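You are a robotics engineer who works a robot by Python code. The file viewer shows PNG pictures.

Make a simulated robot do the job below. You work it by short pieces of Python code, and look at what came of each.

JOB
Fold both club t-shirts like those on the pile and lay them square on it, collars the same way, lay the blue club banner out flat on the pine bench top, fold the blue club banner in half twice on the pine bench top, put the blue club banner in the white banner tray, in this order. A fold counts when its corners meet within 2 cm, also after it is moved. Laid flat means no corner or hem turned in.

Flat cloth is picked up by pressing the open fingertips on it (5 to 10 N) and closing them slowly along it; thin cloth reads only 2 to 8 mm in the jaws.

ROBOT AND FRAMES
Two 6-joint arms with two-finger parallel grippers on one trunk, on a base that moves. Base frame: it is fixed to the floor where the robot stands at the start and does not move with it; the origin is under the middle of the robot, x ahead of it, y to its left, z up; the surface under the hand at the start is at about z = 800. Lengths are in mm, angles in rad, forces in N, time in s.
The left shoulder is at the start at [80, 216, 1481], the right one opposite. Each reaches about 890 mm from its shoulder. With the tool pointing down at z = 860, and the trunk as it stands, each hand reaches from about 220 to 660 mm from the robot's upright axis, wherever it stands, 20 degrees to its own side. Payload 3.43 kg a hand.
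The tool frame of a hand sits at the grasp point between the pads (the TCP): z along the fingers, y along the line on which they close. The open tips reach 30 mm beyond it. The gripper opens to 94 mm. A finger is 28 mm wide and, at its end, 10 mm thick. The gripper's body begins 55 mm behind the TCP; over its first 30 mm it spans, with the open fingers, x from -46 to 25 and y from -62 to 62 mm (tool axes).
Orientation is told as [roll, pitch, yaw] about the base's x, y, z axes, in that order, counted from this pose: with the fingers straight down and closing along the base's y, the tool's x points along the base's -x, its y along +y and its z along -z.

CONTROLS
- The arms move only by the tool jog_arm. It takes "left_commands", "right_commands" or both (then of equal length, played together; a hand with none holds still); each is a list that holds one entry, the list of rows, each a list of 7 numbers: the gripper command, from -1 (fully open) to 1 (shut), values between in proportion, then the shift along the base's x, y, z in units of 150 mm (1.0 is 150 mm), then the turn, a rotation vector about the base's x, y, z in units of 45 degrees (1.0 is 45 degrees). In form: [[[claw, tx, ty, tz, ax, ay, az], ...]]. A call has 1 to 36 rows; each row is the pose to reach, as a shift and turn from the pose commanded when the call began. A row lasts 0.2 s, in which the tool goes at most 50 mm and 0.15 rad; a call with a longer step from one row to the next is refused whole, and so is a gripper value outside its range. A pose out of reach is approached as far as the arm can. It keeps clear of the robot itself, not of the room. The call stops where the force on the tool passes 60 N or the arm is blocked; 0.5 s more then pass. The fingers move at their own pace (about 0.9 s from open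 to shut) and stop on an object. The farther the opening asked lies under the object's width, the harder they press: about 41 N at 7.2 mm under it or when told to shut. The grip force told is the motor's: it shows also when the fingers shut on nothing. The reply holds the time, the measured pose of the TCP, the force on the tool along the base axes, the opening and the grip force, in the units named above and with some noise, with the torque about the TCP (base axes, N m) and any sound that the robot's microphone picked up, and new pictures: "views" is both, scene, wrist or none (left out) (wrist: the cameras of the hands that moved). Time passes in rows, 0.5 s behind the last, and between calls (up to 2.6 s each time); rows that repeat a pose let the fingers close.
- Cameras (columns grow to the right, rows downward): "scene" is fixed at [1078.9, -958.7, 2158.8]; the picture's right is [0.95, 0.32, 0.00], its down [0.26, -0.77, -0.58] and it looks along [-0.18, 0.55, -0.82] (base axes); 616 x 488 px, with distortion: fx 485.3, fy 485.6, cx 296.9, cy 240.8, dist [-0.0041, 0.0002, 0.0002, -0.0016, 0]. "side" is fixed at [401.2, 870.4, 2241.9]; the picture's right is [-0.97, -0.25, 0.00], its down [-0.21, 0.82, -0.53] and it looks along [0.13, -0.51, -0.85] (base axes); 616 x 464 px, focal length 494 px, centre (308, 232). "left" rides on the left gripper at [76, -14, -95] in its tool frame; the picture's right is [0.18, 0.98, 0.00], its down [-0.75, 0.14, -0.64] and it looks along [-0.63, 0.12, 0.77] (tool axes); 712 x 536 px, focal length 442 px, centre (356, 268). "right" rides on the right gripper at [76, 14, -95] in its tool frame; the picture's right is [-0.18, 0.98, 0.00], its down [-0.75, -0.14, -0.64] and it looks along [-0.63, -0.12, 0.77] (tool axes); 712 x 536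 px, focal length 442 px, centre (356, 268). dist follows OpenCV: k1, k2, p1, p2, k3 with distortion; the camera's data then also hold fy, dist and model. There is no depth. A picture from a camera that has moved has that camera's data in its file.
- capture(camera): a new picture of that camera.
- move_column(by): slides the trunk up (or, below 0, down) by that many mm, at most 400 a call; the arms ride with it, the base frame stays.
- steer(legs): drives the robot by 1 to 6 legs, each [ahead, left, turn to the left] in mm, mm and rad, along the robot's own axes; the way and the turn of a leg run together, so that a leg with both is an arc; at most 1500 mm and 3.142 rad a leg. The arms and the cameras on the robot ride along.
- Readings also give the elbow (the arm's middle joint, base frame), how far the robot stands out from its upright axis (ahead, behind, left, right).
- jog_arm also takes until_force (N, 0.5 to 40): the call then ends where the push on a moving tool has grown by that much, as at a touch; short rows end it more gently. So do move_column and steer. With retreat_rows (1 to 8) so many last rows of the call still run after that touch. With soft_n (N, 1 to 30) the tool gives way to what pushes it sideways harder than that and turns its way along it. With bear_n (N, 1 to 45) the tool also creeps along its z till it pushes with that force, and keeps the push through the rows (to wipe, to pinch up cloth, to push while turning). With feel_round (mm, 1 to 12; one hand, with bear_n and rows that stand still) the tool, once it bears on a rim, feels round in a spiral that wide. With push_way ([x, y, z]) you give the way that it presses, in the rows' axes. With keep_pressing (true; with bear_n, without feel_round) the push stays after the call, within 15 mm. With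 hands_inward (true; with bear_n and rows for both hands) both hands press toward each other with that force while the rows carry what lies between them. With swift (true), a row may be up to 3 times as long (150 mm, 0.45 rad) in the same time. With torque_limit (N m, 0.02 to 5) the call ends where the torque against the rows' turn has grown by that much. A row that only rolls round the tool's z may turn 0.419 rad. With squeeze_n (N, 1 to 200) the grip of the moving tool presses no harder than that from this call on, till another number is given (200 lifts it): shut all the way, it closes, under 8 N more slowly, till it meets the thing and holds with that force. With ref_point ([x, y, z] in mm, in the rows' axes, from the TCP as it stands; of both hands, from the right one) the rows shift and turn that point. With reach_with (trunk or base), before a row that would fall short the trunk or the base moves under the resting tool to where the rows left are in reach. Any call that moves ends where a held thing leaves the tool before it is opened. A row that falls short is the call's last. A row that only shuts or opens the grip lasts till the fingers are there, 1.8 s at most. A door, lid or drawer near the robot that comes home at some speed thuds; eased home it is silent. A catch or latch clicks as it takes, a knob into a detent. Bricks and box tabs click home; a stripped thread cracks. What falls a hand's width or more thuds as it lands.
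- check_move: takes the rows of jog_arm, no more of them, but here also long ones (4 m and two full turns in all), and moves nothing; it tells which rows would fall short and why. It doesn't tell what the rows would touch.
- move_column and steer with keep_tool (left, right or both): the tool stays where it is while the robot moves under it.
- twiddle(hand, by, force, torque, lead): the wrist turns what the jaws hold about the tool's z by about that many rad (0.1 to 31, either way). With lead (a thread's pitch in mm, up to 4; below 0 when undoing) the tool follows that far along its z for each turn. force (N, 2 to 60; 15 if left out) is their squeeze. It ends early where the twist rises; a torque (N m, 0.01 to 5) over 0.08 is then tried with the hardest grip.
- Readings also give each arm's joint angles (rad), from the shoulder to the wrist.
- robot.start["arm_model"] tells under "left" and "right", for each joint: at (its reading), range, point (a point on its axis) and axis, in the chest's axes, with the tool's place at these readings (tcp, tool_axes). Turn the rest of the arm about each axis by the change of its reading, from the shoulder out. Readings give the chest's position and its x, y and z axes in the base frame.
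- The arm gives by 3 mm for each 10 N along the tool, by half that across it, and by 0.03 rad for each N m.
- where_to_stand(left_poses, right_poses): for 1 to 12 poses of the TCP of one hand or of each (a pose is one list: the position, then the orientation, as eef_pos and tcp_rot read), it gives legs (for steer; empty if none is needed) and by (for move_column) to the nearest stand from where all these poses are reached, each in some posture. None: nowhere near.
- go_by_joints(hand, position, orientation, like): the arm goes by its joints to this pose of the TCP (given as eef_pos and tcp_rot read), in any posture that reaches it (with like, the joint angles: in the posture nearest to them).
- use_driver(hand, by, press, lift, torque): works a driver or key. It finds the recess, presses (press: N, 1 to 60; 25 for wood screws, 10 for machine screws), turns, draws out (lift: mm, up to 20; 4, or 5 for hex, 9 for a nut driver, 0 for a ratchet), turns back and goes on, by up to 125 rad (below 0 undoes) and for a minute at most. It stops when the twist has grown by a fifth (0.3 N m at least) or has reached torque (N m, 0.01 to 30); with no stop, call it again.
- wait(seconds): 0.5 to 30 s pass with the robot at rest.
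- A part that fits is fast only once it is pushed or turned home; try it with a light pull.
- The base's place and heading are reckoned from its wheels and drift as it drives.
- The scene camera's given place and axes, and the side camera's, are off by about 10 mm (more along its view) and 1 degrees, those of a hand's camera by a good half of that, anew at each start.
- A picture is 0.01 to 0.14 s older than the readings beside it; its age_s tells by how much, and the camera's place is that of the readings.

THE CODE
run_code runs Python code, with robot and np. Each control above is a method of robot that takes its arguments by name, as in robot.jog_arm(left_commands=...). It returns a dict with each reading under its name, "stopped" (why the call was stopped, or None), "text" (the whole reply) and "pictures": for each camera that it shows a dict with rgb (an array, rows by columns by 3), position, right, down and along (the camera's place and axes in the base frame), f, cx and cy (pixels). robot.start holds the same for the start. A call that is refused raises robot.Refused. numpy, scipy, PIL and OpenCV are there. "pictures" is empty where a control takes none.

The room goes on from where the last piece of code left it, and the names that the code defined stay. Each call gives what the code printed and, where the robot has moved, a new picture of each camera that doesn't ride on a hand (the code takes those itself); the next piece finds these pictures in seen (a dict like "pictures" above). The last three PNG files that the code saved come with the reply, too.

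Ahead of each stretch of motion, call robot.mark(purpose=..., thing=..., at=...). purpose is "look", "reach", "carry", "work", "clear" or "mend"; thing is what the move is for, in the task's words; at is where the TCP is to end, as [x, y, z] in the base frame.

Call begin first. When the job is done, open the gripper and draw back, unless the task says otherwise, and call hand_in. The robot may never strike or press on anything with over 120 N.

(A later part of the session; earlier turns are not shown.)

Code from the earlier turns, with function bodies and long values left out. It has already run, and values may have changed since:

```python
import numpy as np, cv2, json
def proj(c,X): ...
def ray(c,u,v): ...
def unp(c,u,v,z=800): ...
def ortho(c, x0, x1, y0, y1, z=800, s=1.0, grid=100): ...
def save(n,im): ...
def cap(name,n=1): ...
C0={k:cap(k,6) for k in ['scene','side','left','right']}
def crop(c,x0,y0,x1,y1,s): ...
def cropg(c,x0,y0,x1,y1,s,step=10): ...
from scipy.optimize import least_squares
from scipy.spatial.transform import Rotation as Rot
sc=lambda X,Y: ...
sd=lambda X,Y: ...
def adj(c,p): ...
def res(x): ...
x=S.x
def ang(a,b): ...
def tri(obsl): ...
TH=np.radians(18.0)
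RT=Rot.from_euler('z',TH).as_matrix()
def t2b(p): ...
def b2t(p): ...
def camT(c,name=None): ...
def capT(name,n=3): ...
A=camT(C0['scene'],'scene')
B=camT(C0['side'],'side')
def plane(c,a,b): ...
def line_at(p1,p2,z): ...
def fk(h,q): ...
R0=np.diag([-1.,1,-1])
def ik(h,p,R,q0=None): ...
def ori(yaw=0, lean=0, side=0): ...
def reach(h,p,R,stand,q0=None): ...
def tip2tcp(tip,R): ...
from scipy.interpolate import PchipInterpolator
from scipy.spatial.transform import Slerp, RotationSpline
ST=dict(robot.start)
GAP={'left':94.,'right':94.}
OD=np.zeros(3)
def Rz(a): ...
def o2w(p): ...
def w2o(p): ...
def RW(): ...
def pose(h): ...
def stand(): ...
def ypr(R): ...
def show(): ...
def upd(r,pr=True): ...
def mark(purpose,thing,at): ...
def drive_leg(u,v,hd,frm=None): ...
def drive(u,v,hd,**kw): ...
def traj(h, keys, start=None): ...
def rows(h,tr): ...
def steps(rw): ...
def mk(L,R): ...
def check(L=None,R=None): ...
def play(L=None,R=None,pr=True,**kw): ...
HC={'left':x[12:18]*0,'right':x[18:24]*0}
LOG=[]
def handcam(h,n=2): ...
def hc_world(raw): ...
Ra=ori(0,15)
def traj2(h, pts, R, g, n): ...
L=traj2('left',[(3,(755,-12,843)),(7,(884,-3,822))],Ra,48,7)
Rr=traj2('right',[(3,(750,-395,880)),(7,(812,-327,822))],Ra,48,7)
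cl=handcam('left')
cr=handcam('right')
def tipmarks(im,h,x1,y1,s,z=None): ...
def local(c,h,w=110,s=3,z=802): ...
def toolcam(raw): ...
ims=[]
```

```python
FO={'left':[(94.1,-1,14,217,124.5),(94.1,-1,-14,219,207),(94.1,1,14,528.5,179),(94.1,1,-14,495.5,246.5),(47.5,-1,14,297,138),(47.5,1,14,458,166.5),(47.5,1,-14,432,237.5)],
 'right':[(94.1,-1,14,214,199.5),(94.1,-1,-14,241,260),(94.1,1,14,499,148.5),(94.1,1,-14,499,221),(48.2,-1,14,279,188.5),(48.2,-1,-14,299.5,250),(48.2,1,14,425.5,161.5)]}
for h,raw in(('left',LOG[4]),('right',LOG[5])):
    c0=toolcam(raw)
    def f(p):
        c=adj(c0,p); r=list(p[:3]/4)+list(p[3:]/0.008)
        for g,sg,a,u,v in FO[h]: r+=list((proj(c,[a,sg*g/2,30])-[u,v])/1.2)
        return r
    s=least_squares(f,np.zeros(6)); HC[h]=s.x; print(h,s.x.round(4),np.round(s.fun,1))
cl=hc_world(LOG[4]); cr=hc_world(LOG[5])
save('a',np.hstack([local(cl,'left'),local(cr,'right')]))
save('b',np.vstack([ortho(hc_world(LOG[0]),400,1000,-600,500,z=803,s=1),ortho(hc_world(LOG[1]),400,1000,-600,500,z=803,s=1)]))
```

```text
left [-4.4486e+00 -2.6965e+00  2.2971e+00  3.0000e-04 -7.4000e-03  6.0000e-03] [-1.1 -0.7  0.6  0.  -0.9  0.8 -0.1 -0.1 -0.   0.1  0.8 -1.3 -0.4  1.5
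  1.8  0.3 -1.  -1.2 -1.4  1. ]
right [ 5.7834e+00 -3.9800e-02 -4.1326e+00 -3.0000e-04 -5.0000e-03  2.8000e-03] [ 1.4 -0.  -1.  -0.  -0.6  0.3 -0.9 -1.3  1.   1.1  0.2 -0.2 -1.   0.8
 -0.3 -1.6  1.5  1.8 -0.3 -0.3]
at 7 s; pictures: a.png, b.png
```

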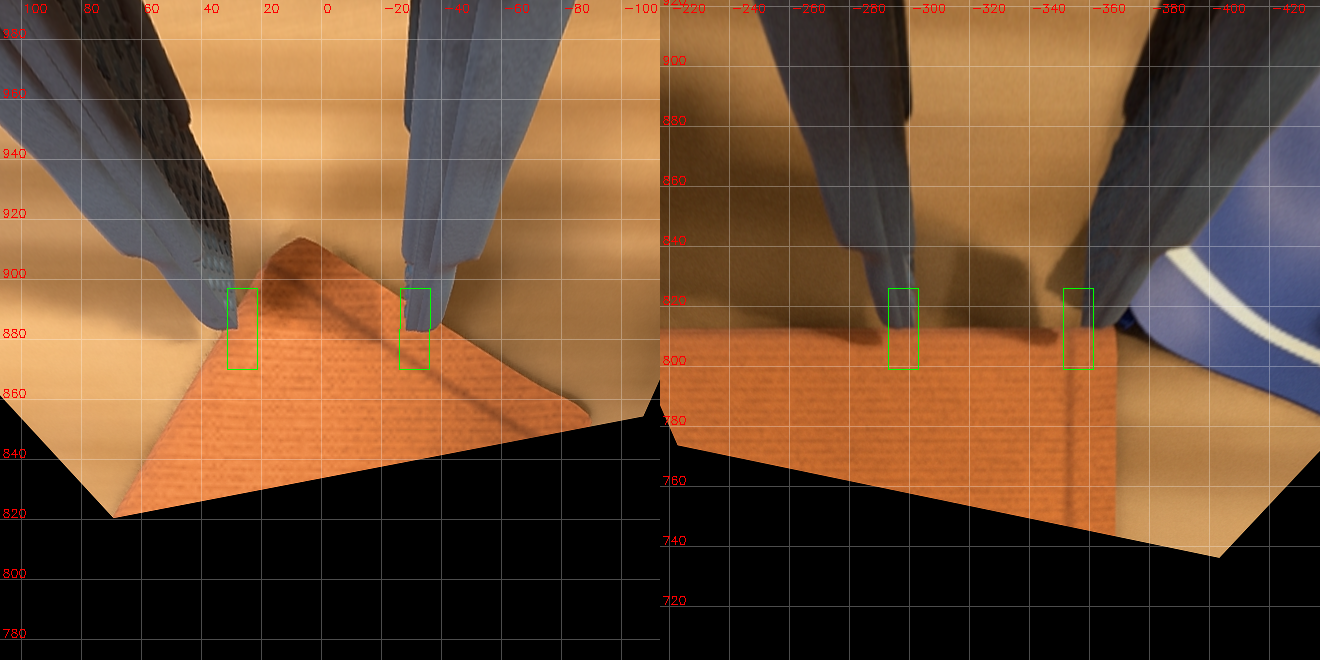

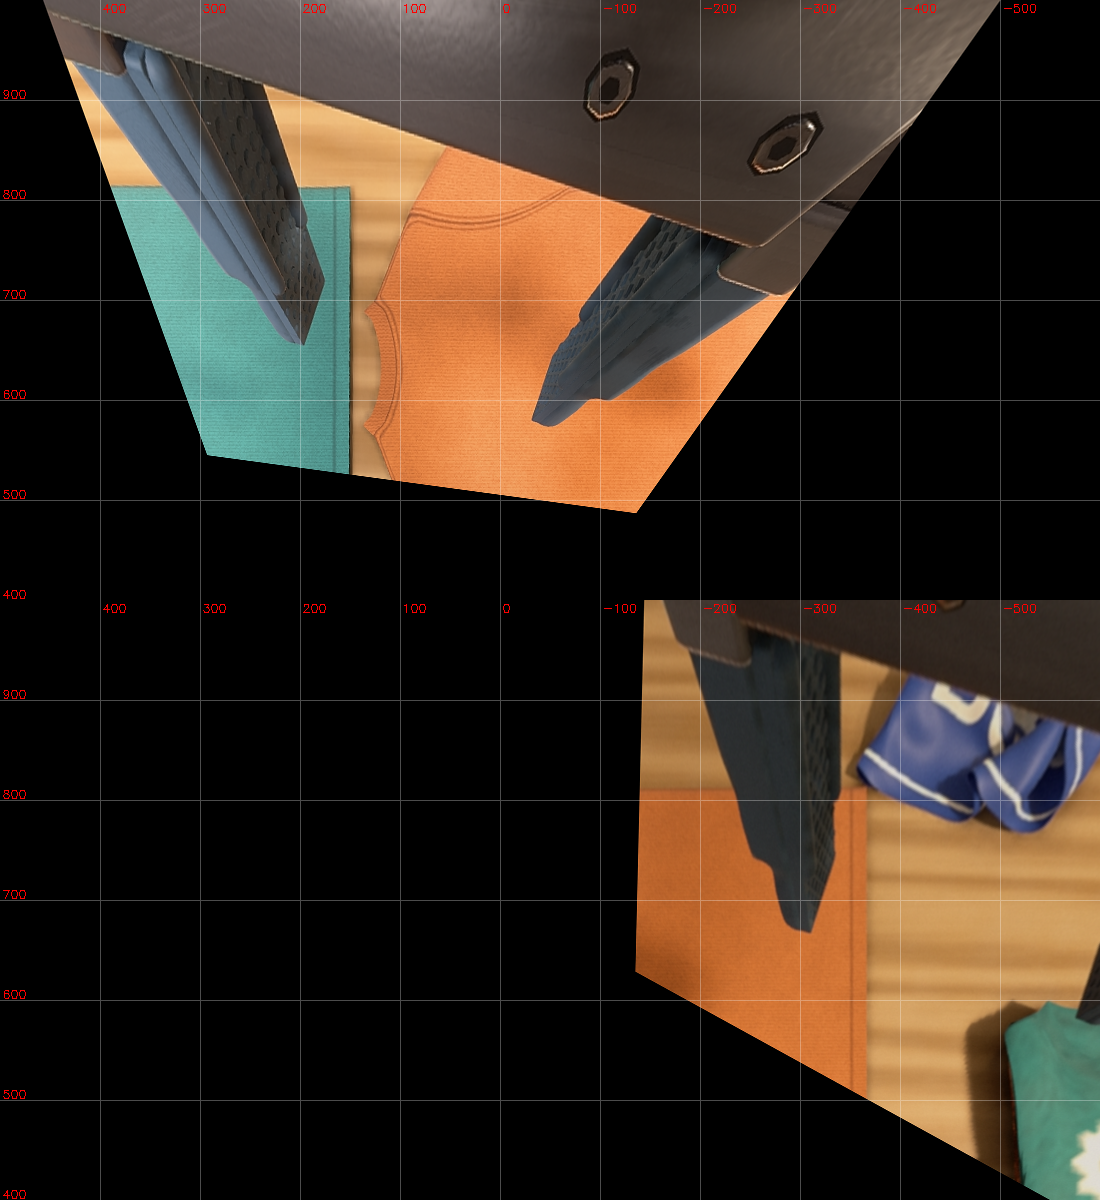

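```python
OD[:]=[0,5.0,0]
L=traj2('left',[(2,(882,2,811))],Ra,48,2); Rr=traj2('right',[(2,(807,-325,811))],Ra,48,2)
play(L,Rr)
def pinch_tr(h,shift,nwait=5,nclose=7,nhold=2):
    p,R=pose(h); g=GAP[h]; tr=[(p,R,g)]*nwait
    for i in range(1,nclose+1):
        s=i/nclose; gg=g*(1-s); 
        tr.append((p+np.array(shift)*s,R,gg if gg>=12 else 0))
    return tr+[tr[-1]]*nhold
mark('reach','orange club t-shirt',(874,-12,832))
r=play(pinch_tr('left',(0,-14,0)),pinch_tr('right',(0,16,0)),bear_n=7)
print(r['text'])
def look(n='w',rot=True):
    global cl,cr
    cl=handcam('left',1); cr=handcam('right',1)
    save(n,np.hstack([cl['rgb'][:400][::-1,::-1],cr['rgb'][:400][::-1,::-1]]))
def top(u0,u1,v0,v1,z=804,s=1.2,n='t',grid=50,stack='h'):
    global A,B
    A=capT('scene'); B=capT('side')
    ims=[ortho(A,u0,u1,v0,v1,z=z,s=s,grid=grid),ortho(B,u0,u1,v0,v1,z=z,s=s,grid=grid)]
    save(n,np.hstack(ims) if stack=='h' else np.vstack(ims))
look(); top(330,950,-450,200)
```

```text
| left joints allow a turn about the tool's z of: [2.967, -2.967] | right joints allow a turn about the tool's z of: [2.793, -3.142]
left tip [882.4   1.9 810.4] ori [-0.  15.3 -0.3] gap 47.5 grip 0.1 F [ 1.  -1.2 -0.8] q [ 0.13  0.73  0.    0.81  0.   -1.27  0.02]
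right tip [ 806.6 -323.7  811.6] ori [ 0.1 15.1 -0.3] gap 48.2 grip 0.1 F [ 1.3 -0.1 -1.7] q [-0.3   0.7   0.    0.86 -0.05 -1.31  0.16]
t 8.9 stand [ 126.9 -187.2   -8.1 1330.3] stopped None
  | left_mean force: [-0.18, 0.47, 6.68] | right_mean force: [-0.03, -1.85, 7.78] | left joints allow a turn about the tool's z of: [2.967, -2.967] | right joints allow a turn about the tool's z of: [2.793, -3.142]
left tip [884.8 -11.6 805.6] ori [-0.  15.5  0. ] gap 4.6 grip 9.6 F [-0.5  1.1  7.1] q [ 0.1   0.76  0.    0.74 -0.01 -1.23  0.04]
right tip [ 809.8 -308.8  805.8] ori [ 0.2 15.4 -0.5] gap 4.0 grip 11.8 F [-0.4 -1.6  8. ] q [-0.33  0.74  0.    0.77 -0.06 -1.25  0.19]
t 12.1 stand [ 126.8 -187.3   -8.1 1330.4] stopped None
clock: 12.1
left_eef_pos: [839.0, 255.2, 834.5]
left_tcp_rot: [0.0, -0.27, 0.314]
left_contact_force: [-0.8, 0.9, 7.1]
left_mean force: [-0.18, 0.47, 6.68]
left_ft_torque: [-0.04, -0.07, -0.01]
left_finger_gap: 4.6
left_grasp_force: 9.6
left_joint angles: [0.103, 0.756, 0.0, 0.738, -0.012, -1.225, 0.045]
left_elbow: [486.0, 155.0, 1092.0]
right_eef_pos: [859.5, -50.4, 834.7]
right_tcp_rot: [-0.009, -0.269, 0.318]
right_contact_force: [0.1, -1.6, 8.0]
right_mean force: [-0.03, -1.85, 7.78]
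right_ft_torque: [-0.06, 0.16, 0.0]
right_finger_gap: 4.0
right_grasp_force: 11.8
right_joint angles: [-0.326, 0.74, 0.0, 0.768, -0.059, -1.248, 0.19]
right_elbow: [532.0, -215.0, 1088.0]
left joints allow a turn about the tool's z of: [2.967, -2.967]
right joints allow a turn about the tool's z of: [2.793, -3.142]
trunk travel left (down, up): [-662.0, 178.0]
robot x, y, heading: [180.0, -143.7, 0.172]
stands out: [750.0, 390.0, 380.0, 380.0]
chest position: [175.9, -145.6, 1330.4]
chest axes: [[0.9858, 0.1678, 0.002], [-0.1678, 0.9858, 0.0004], [-0.0019, -0.0007, 1.0]]
at 12 s; pictures: scene, side, w.png, t.png
```

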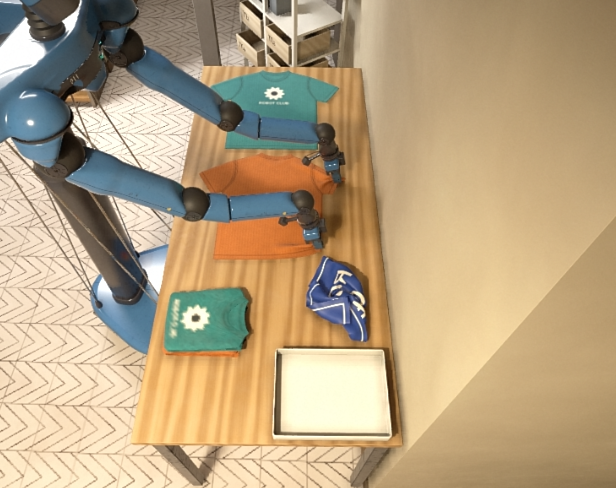

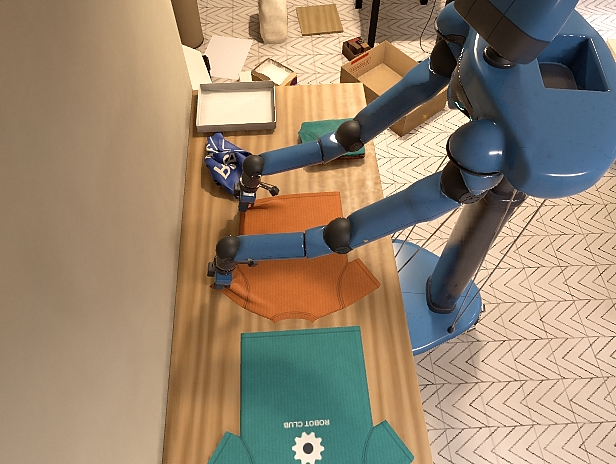

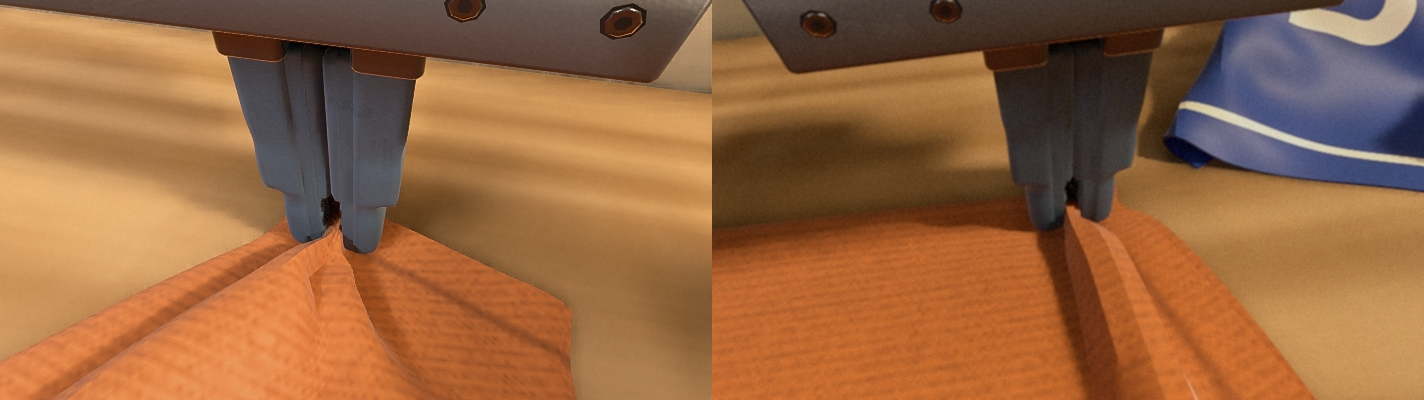

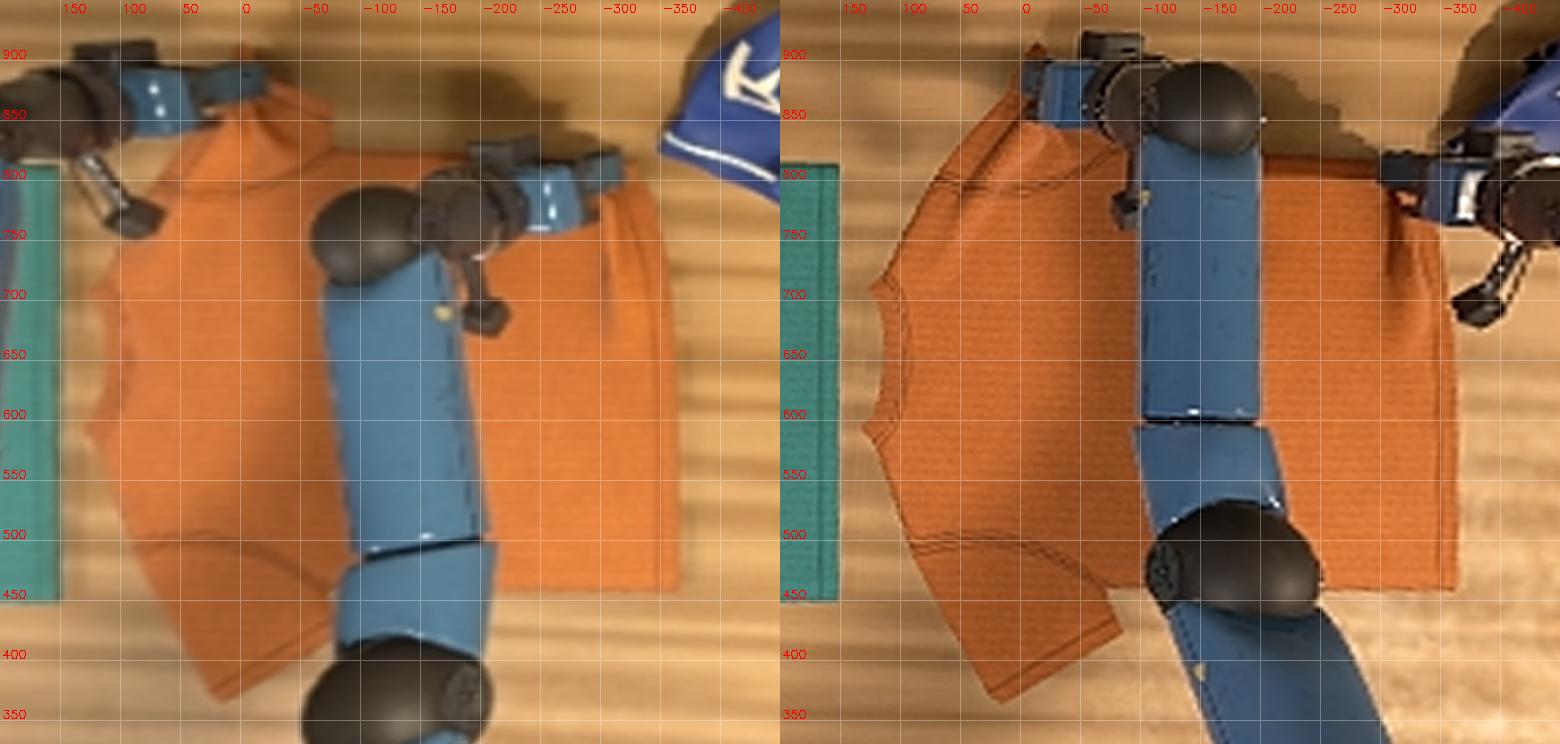

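```python
def arc(h,end,Rend,hgt,n,g=0):
    p0,Rs=pose(h); end=np.array(end,float); sl=Slerp([0,1],Rot.from_matrix([Rs,Rend])); tr=[]
    for i in range(1,n+1):
        s=i/n; a=np.pi*s; w=(1-np.cos(a))/2
        p=p0+(end-p0)*w+np.array([0,0,hgt*np.sin(a)])
        tr.append((p,sl(s).as_matrix(),g))
    return tr
Rb=ori(0,48)
L=arc('left',(625,-12,832),Rb,90,14); Rr=arc('right',(688,-309,828),Rb,42,14)
check(L,Rr)
mark('work','orange club t-shirt',(603,-12,852))
play(L,Rr)
look(); top(330,950,-450,200)
```

```text
{'left_commands': (np.float64(30.3), np.float64(0.041)), 'right_commands': (np.float64(14.9), np.float64(0.041))}
every row is in reach
  | left joints allow a turn about the tool's z of: [3.142, -2.793] | right joints allow a turn about the tool's z of: [2.618, -3.316]
left tip [624.3 -12.1 826.9] ori [-0.  47.8 -0.3] gap 4.6 grip 10.0 F [ 2.3 -1.1  1.6] q [ 0.03 -0.39  0.    2.09 -0.11 -0.87  0.15]
right tip [ 687.9 -307.7  822.8] ori [-0.3 47.6  0.6] gap 4.0 grip 11.6 F [-0.   0.2  1.8] q [-0.44  0.    0.    1.73 -0.26 -0.94  0.36]
t 15.3 stand [ 126.9 -187.2   -8.1 1330.4] stopped None
at 15 s; pictures: scene, side, w.png, t.png
```

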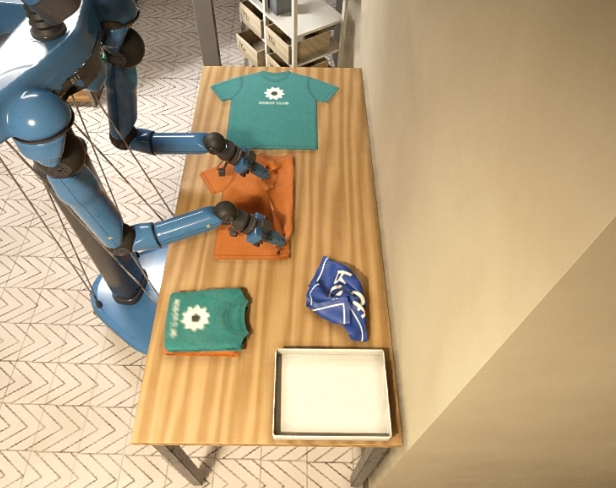

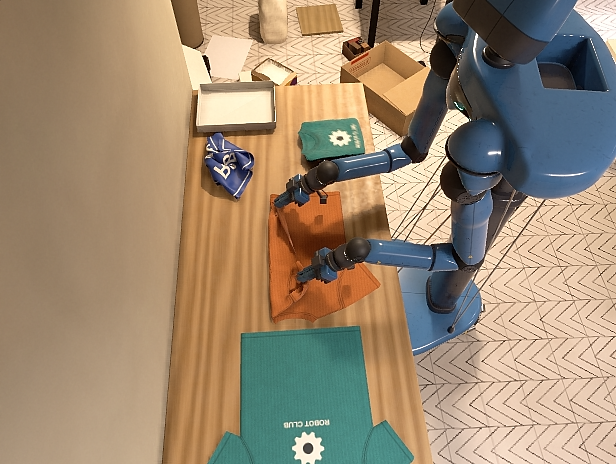

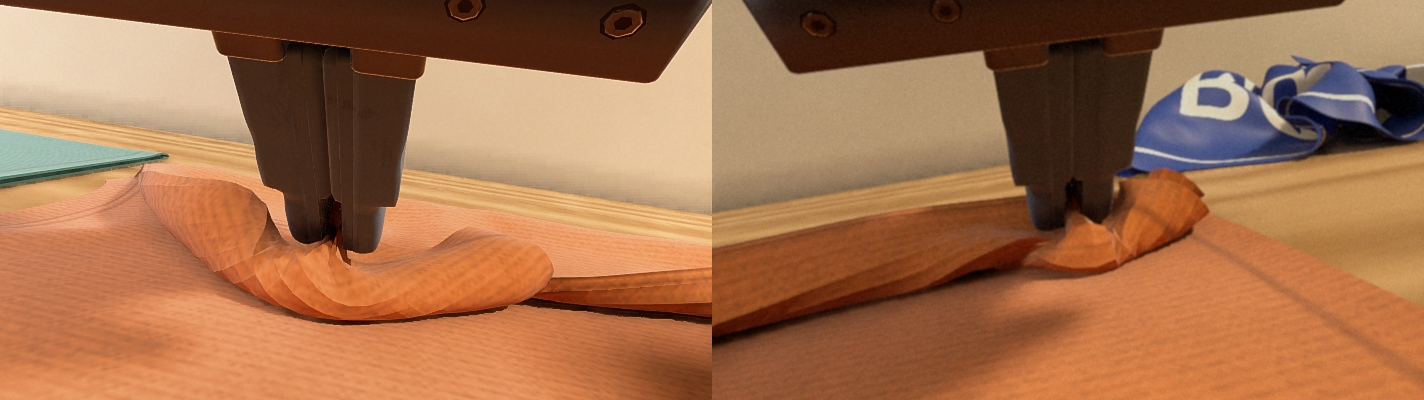

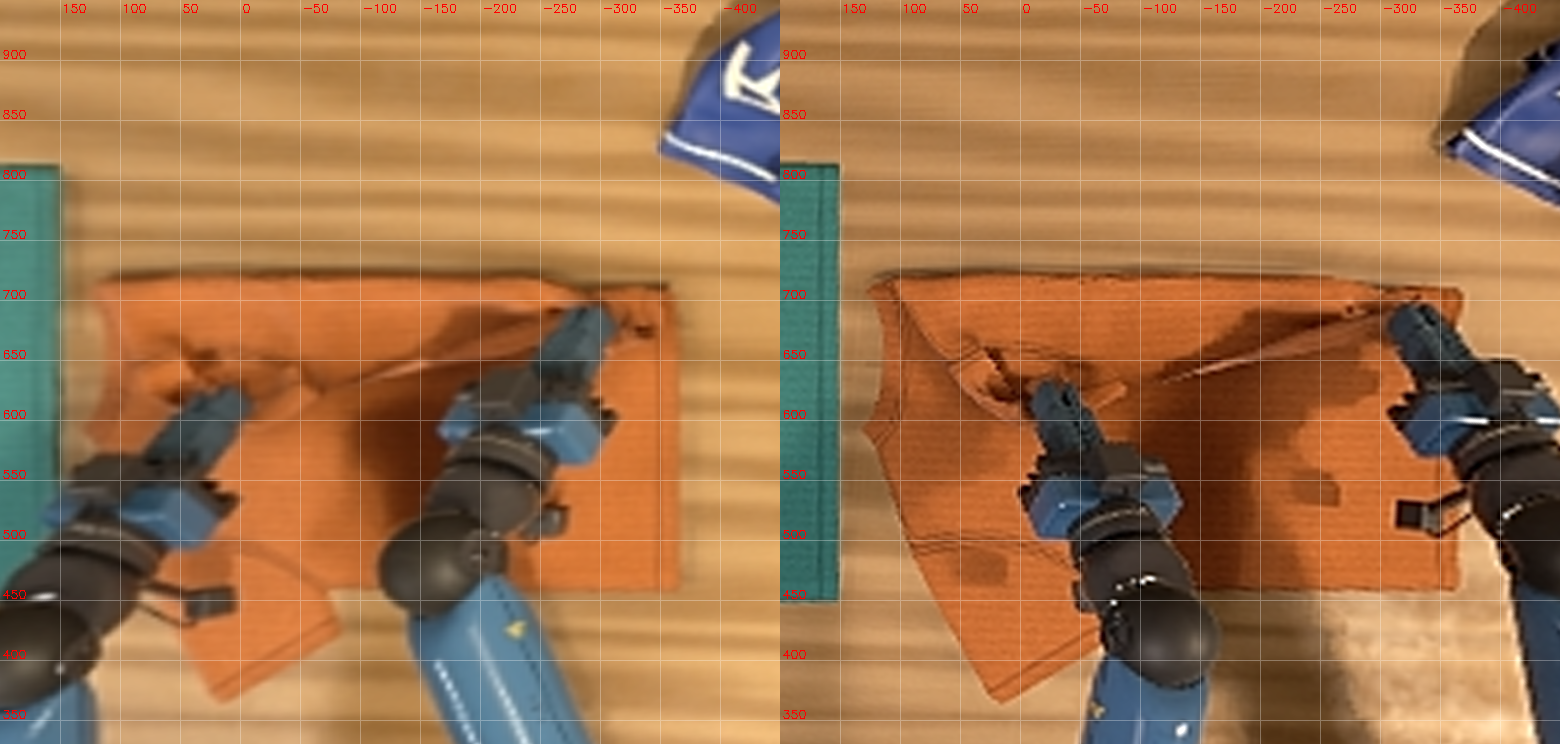

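```python
Rc=ori(0,64)
L=traj2('left',[(3,(680,-12,890)),(6,(738,-12,908)),(9,(700,-12,892)),(11,(662,-12,862))],Rc,0,11)
Rr=traj2('right',[(3,(718,-309,856)),(6,(756,-309,858)),(9,(738,-309,855)),(11,(722,-309,848))],Rc,0,11)
check(L,Rr)
mark('mend','orange club t-shirt',(635,-12,875))
play(L,Rr)
look(); top(330,950,-450,200)
```

```text
{'left_commands': (np.float64(31.8), np.float64(0.026)), 'right_commands': (np.float64(17.3), np.float64(0.026))}
every row is in reach
  | left joints allow a turn about the tool's z of: [3.142, -2.793] | right joints allow a turn about the tool's z of: [2.443, -3.491]
left tip [662.6 -12.6 862.4] ori [ 0.5 63.8 -0.3] gap 4.6 grip 10.6 F [3.  0.2 0.3] q [ 0.02 -0.38  0.    2.03 -0.22 -0.54  0.25]
right tip [ 721.3 -309.5  847.4] ori [-0.1 63.8 -0.1] gap 4.0 grip 11.8 F [ 1.3 -0.5  0.8] q [-0.44 -0.01  0.    1.65 -0.49 -0.6   0.55]
t 18.0 stand [ 126.9 -187.2   -8.1 1330.3] stopped None
at 18 s; pictures: scene, side, w.png, t.png
```

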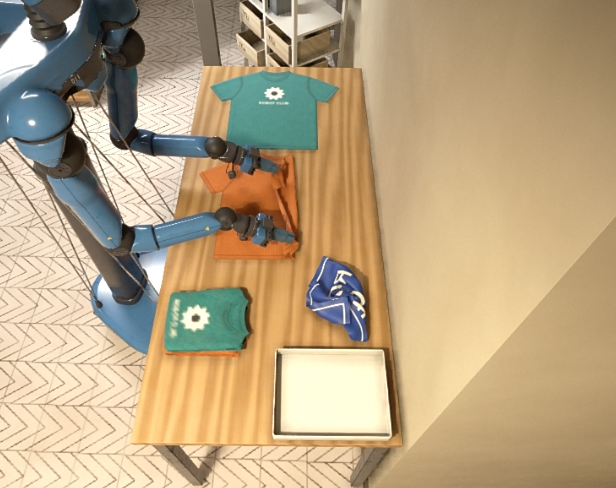

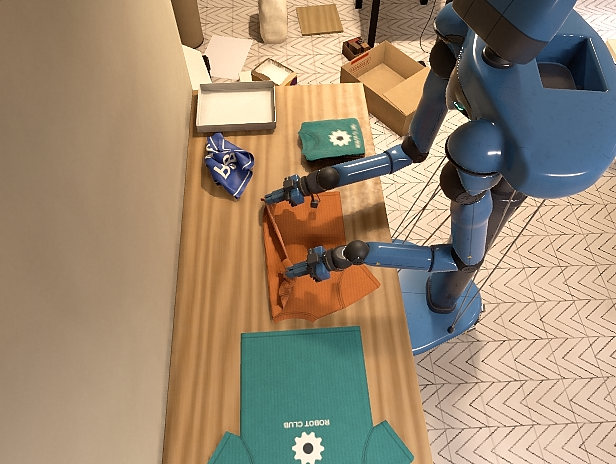

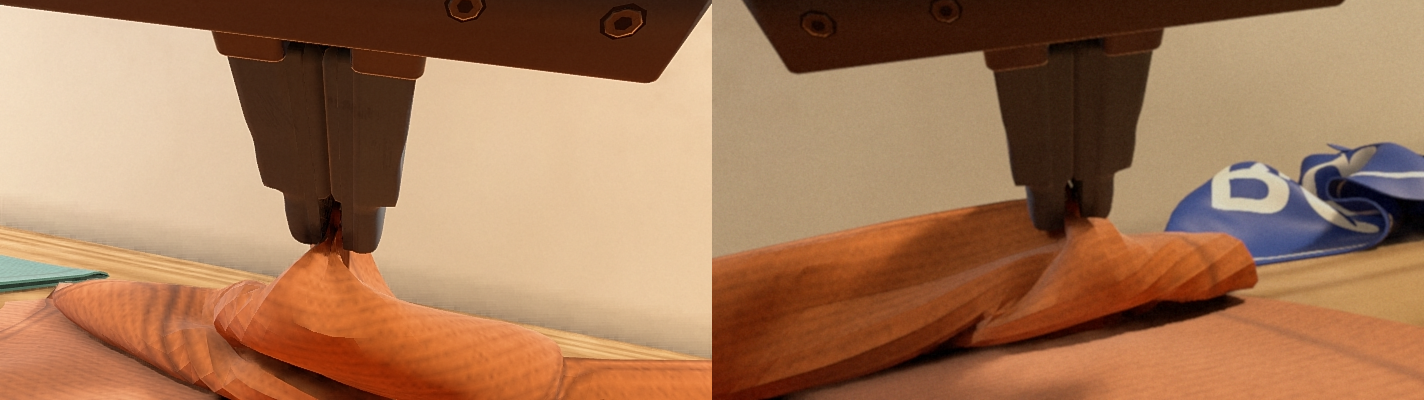

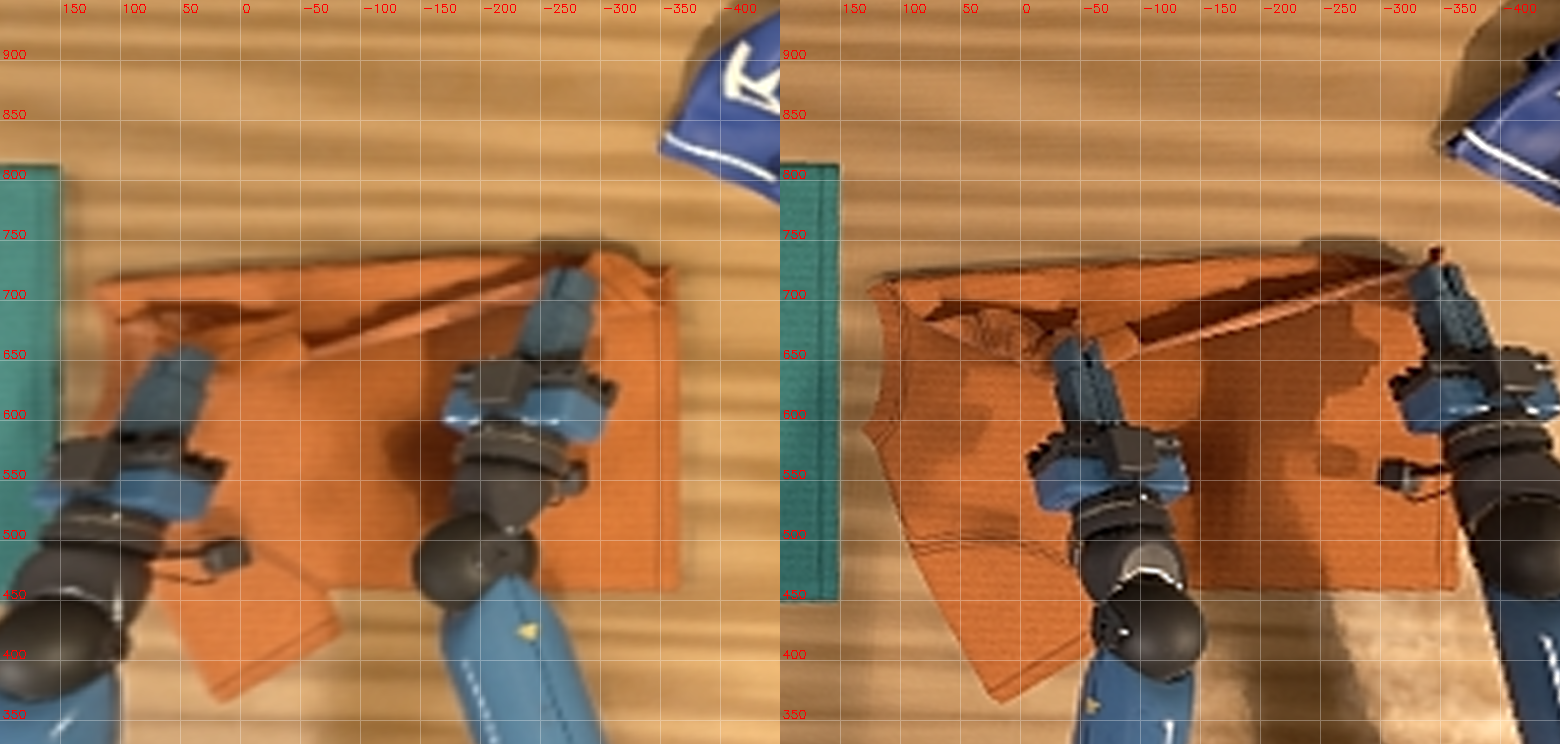

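```python
def traj3(h,keys):
    # keys (row, tip, (yaw,lean,side), gap): all parts smooth
    p0,Rs=pose(h); ts=[0]+[k[0] for k in keys]; t=np.arange(1,ts[-1]+1)
    ps=[p0];Rl=[Rs];gs=[GAP[h]]
    for k in keys:
        ps.append(ps[-1] if k[1] is None else np.array(k[1],float)); Rl.append(Rl[-1] if k[2] is None else (k[2] if isinstance(k[2],np.ndarray) else ori(*k[2]))); gs.append(gs[-1] if k[3] is None else k[3])
    pp=PchipInterpolator(ts,np.array(ps))(t); RR=Slerp(ts,Rot.from_matrix(np.array(Rl)))(t).as_matrix(); gg=np.interp(t,ts,gs)
    return [(pp[i],RR[i],gg[i]) for i in range(len(t))]
L=traj3('left',[(3,(745,-2,895),(0,48),0),(7,(852,12,850),(0,26),0),(10,(775,14,872),(0,36),0),(13,(700,14,852),(0,44),0),(16,(638,14,824),(0,50),0)])
Rr=traj3('right',[(3,(750,-299,852),(0,48),0),(7,(780,-286,832),(0,26),0),(10,(757,-284,843),(0,36),0),(13,(731,-284,837),(0,44),0),(16,(705,-284,824),(0,50),0)])
check(L,Rr)
mark('mend','orange club t-shirt',(615,14,843))
play(L,Rr)
look(); top(330,950,-450,200)
```

```text
{'left_commands': (np.float64(39.9), np.float64(0.096)), 'right_commands': (np.float64(13.6), np.float64(0.096))}
every row is in reach
  | left joints allow a turn about the tool's z of: [2.967, -2.967] | right joints allow a turn about the tool's z of: [2.443, -3.316]
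left tip [638.6  14.  824.4] ori [ 0.2 50.  -0.2] gap 4.6 grip 10.5 F [ 1.7 -0.   1.6] q [ 0.15 -0.37  0.    2.05  0.   -0.8   0.  ]
right tip [ 705.1 -284.3  824.4] ori [-0.2 49.9  0.2] gap 4.0 grip 11.2 F [1.3 0.  1.2] q [-0.49  0.05  0.    1.66 -0.34 -0.89  0.45]
t 22.0 stand [ 126.9 -187.2   -8.1 1330.4] stopped None
at 22 s; pictures: scene, side, w.png, t.png
```

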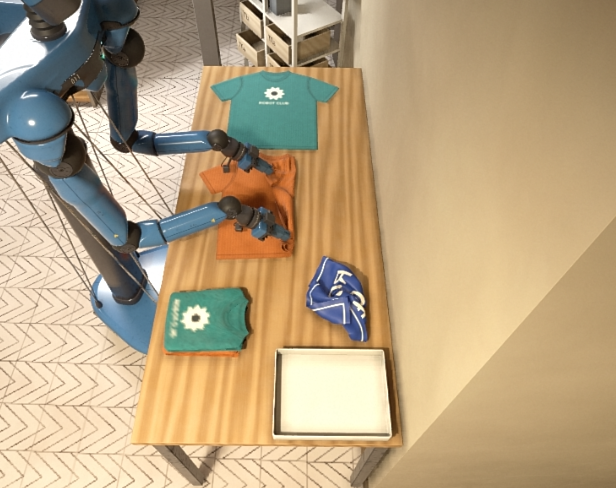

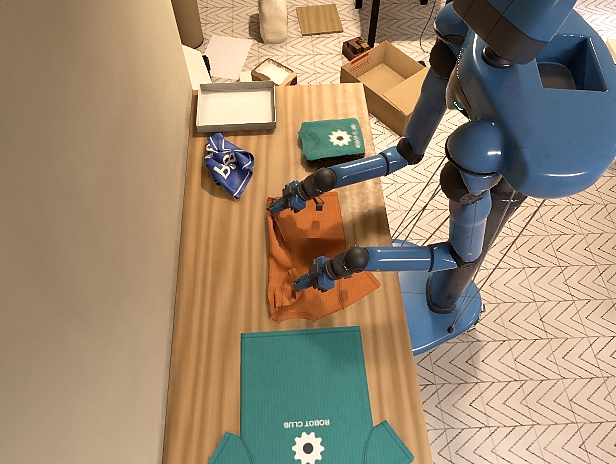

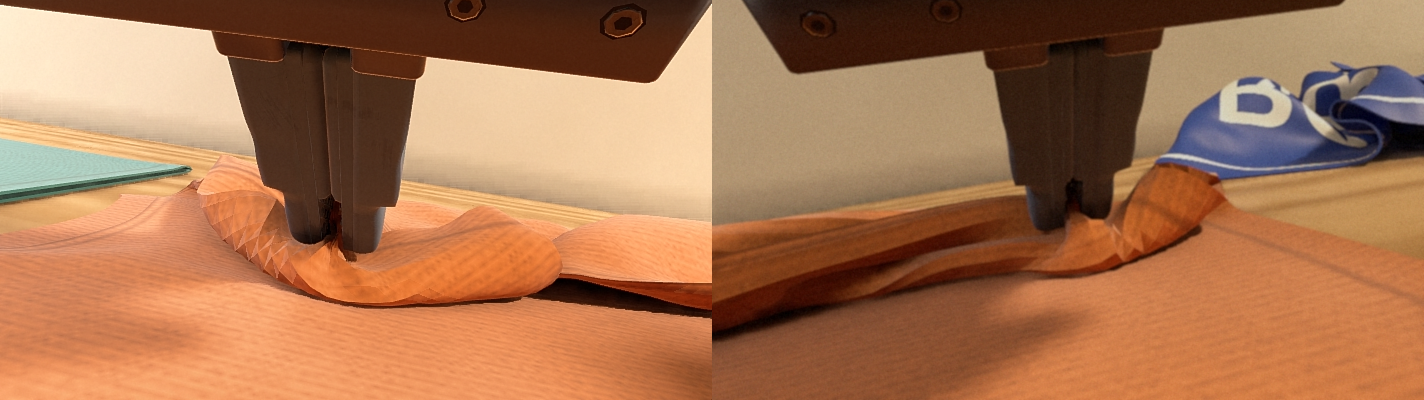

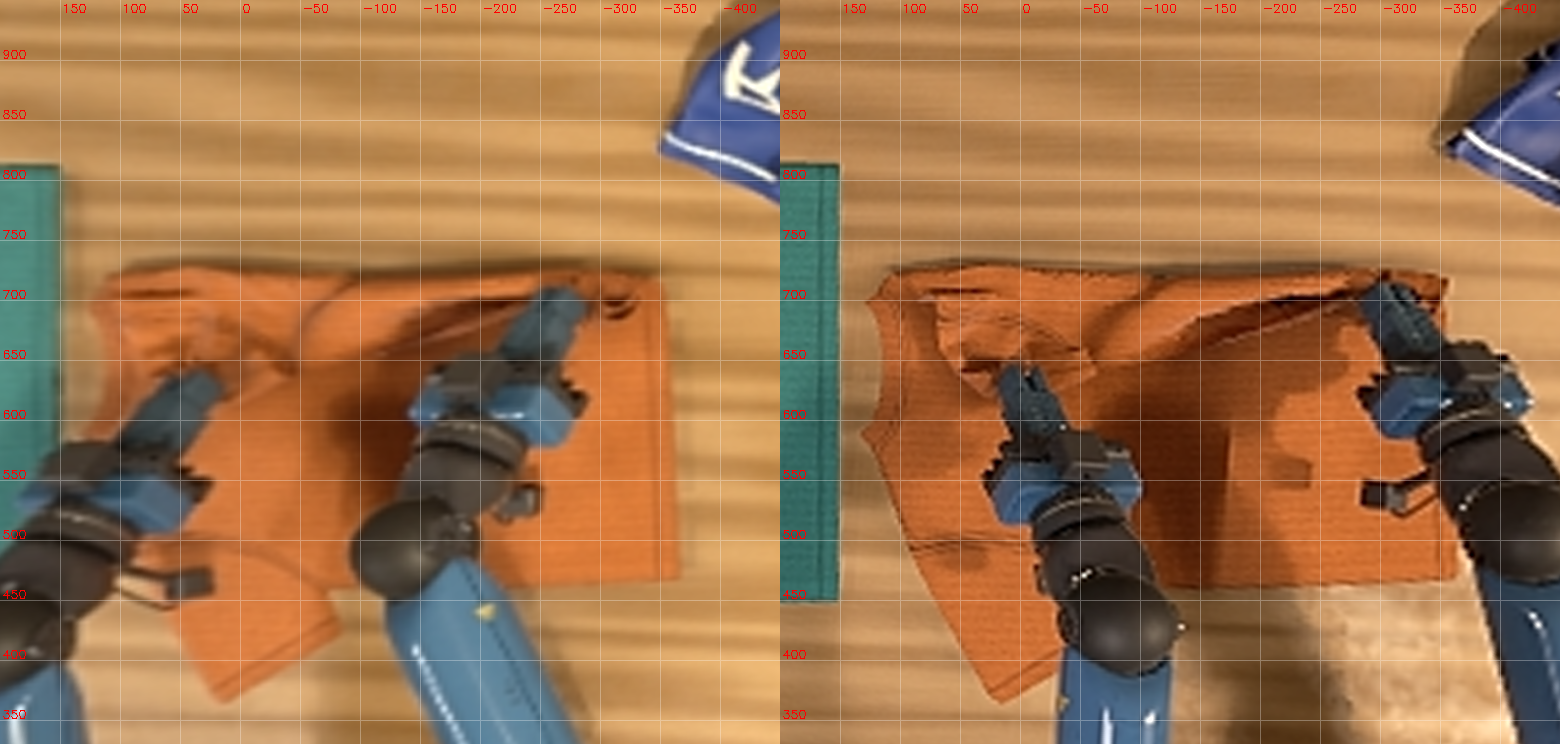

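```python
L=traj3('left',[(1,(638,14,824),None,40),(2,(637,12,824),None,50),(5,(590,4,828),None,50),(8,(530,4,880),(0,35),50)])
mark('clear','orange club t-shirt',(515,4,905))
play(L,None)
look(); top(330,950,-450,200)
```

```text
| left joints allow a turn about the tool's z of: [2.967, -2.967]
left tip [529.4   4.3 879. ] ori [-0.4 35.4  0.1] gap 49.5 grip 0.1 F [ 2.  -0.3  0.5] q [ 0.09 -0.54  0.    2.45 -0.03 -1.29  0.05]
right tip [ 705.  -284.2  824.6] ori [-0.1 49.9  0.2] gap 4.0 grip 11.4 F [ 1.3 -0.2  1.3] q [-0.49  0.05  0.    1.66 -0.34 -0.89  0.45]
t 24.7 stand [ 126.9 -187.2   -8.1 1330.3] stopped None
at 25 s; pictures: scene, side, w.png, t.png
```

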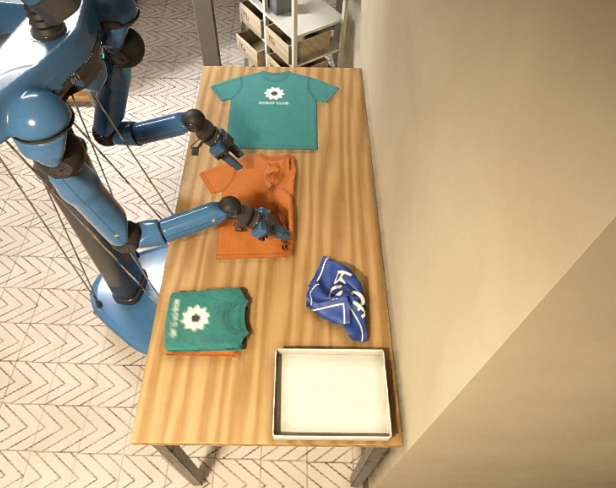

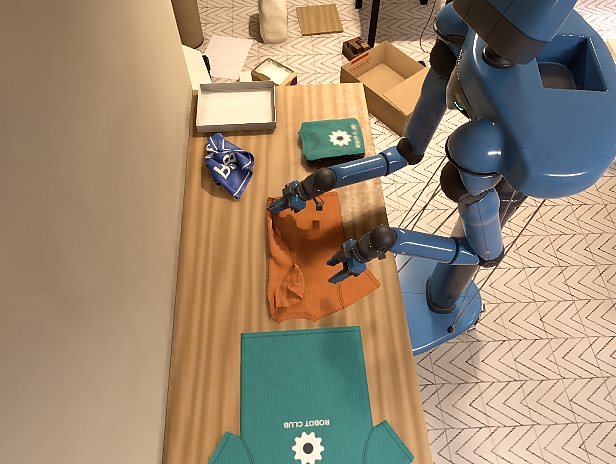

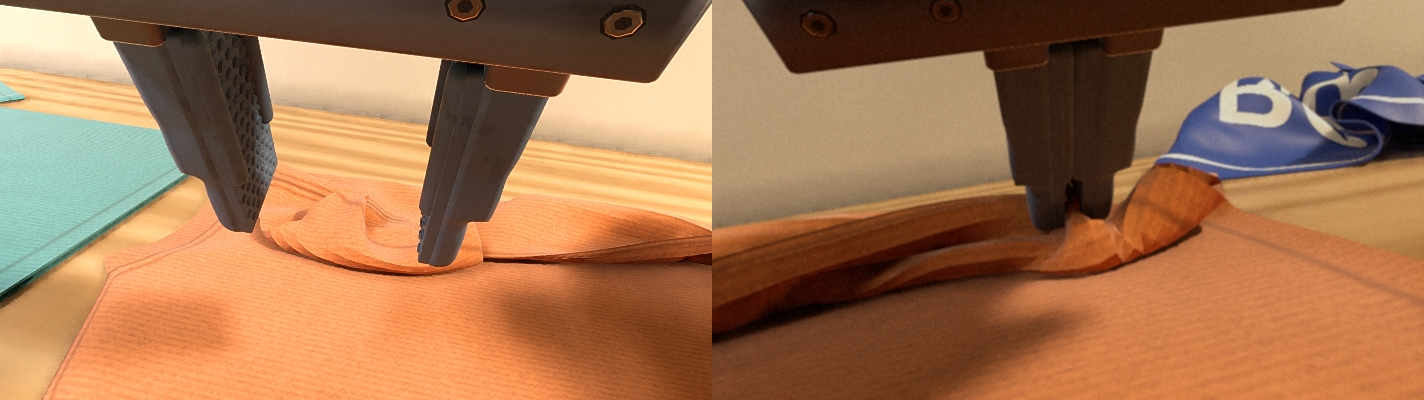

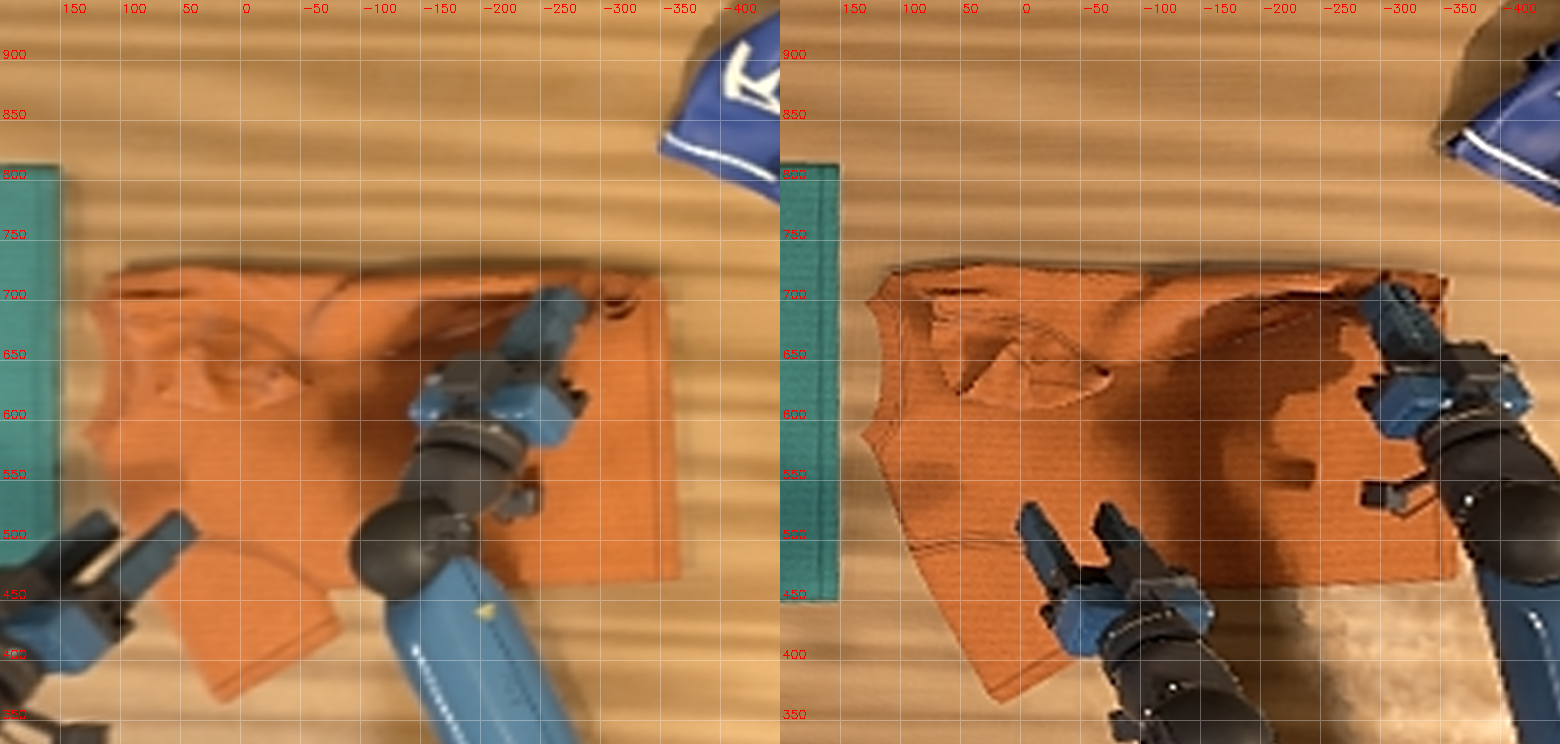

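```python
def lowz(z,lean): return z+14*abs(np.sin(np.radians(lean)))
Rr=traj3('right',[(2,(702,-303,828),(0,50),0),(4,(698,-316,lowz(809,50)),(0,50),0),(5,(698,-316,lowz(808,50)),(0,50),22),(6,(697,-317,lowz(807.5,48)),(0,48),22),
   (9,(660,-335,lowz(807,30)),(0,30),22),(12,(615,-350,lowz(807,15)),(0,15),22),(15,(575,-345,880),(0,15),36)])
mark('work','orange club t-shirt',(567,-345,909))
play(None,Rr)
look(); top(330,950,-450,200)
```

```text
| right joints allow a turn about the tool's z of: [2.793, -3.142]
left tip [529.3   4.3 878.9] ori [-0.4 35.4  0.1] gap 49.5 grip 0.1 F [2.1 0.2 1. ] q [ 0.09 -0.54  0.    2.45 -0.03 -1.29  0.05]
right tip [ 575.  -344.7  879.6] ori [ 0.3 15.2  0.1] gap 36.0 grip 0.1 F [ 2.1 -1.8 -0.4] q [-0.34  0.06  0.    2.07 -0.05 -1.86  0.17]
t 28.1 stand [ 126.9 -187.2   -8.1 1330.3] stopped None
at 28 s; pictures: scene, side, w.png, t.png
```

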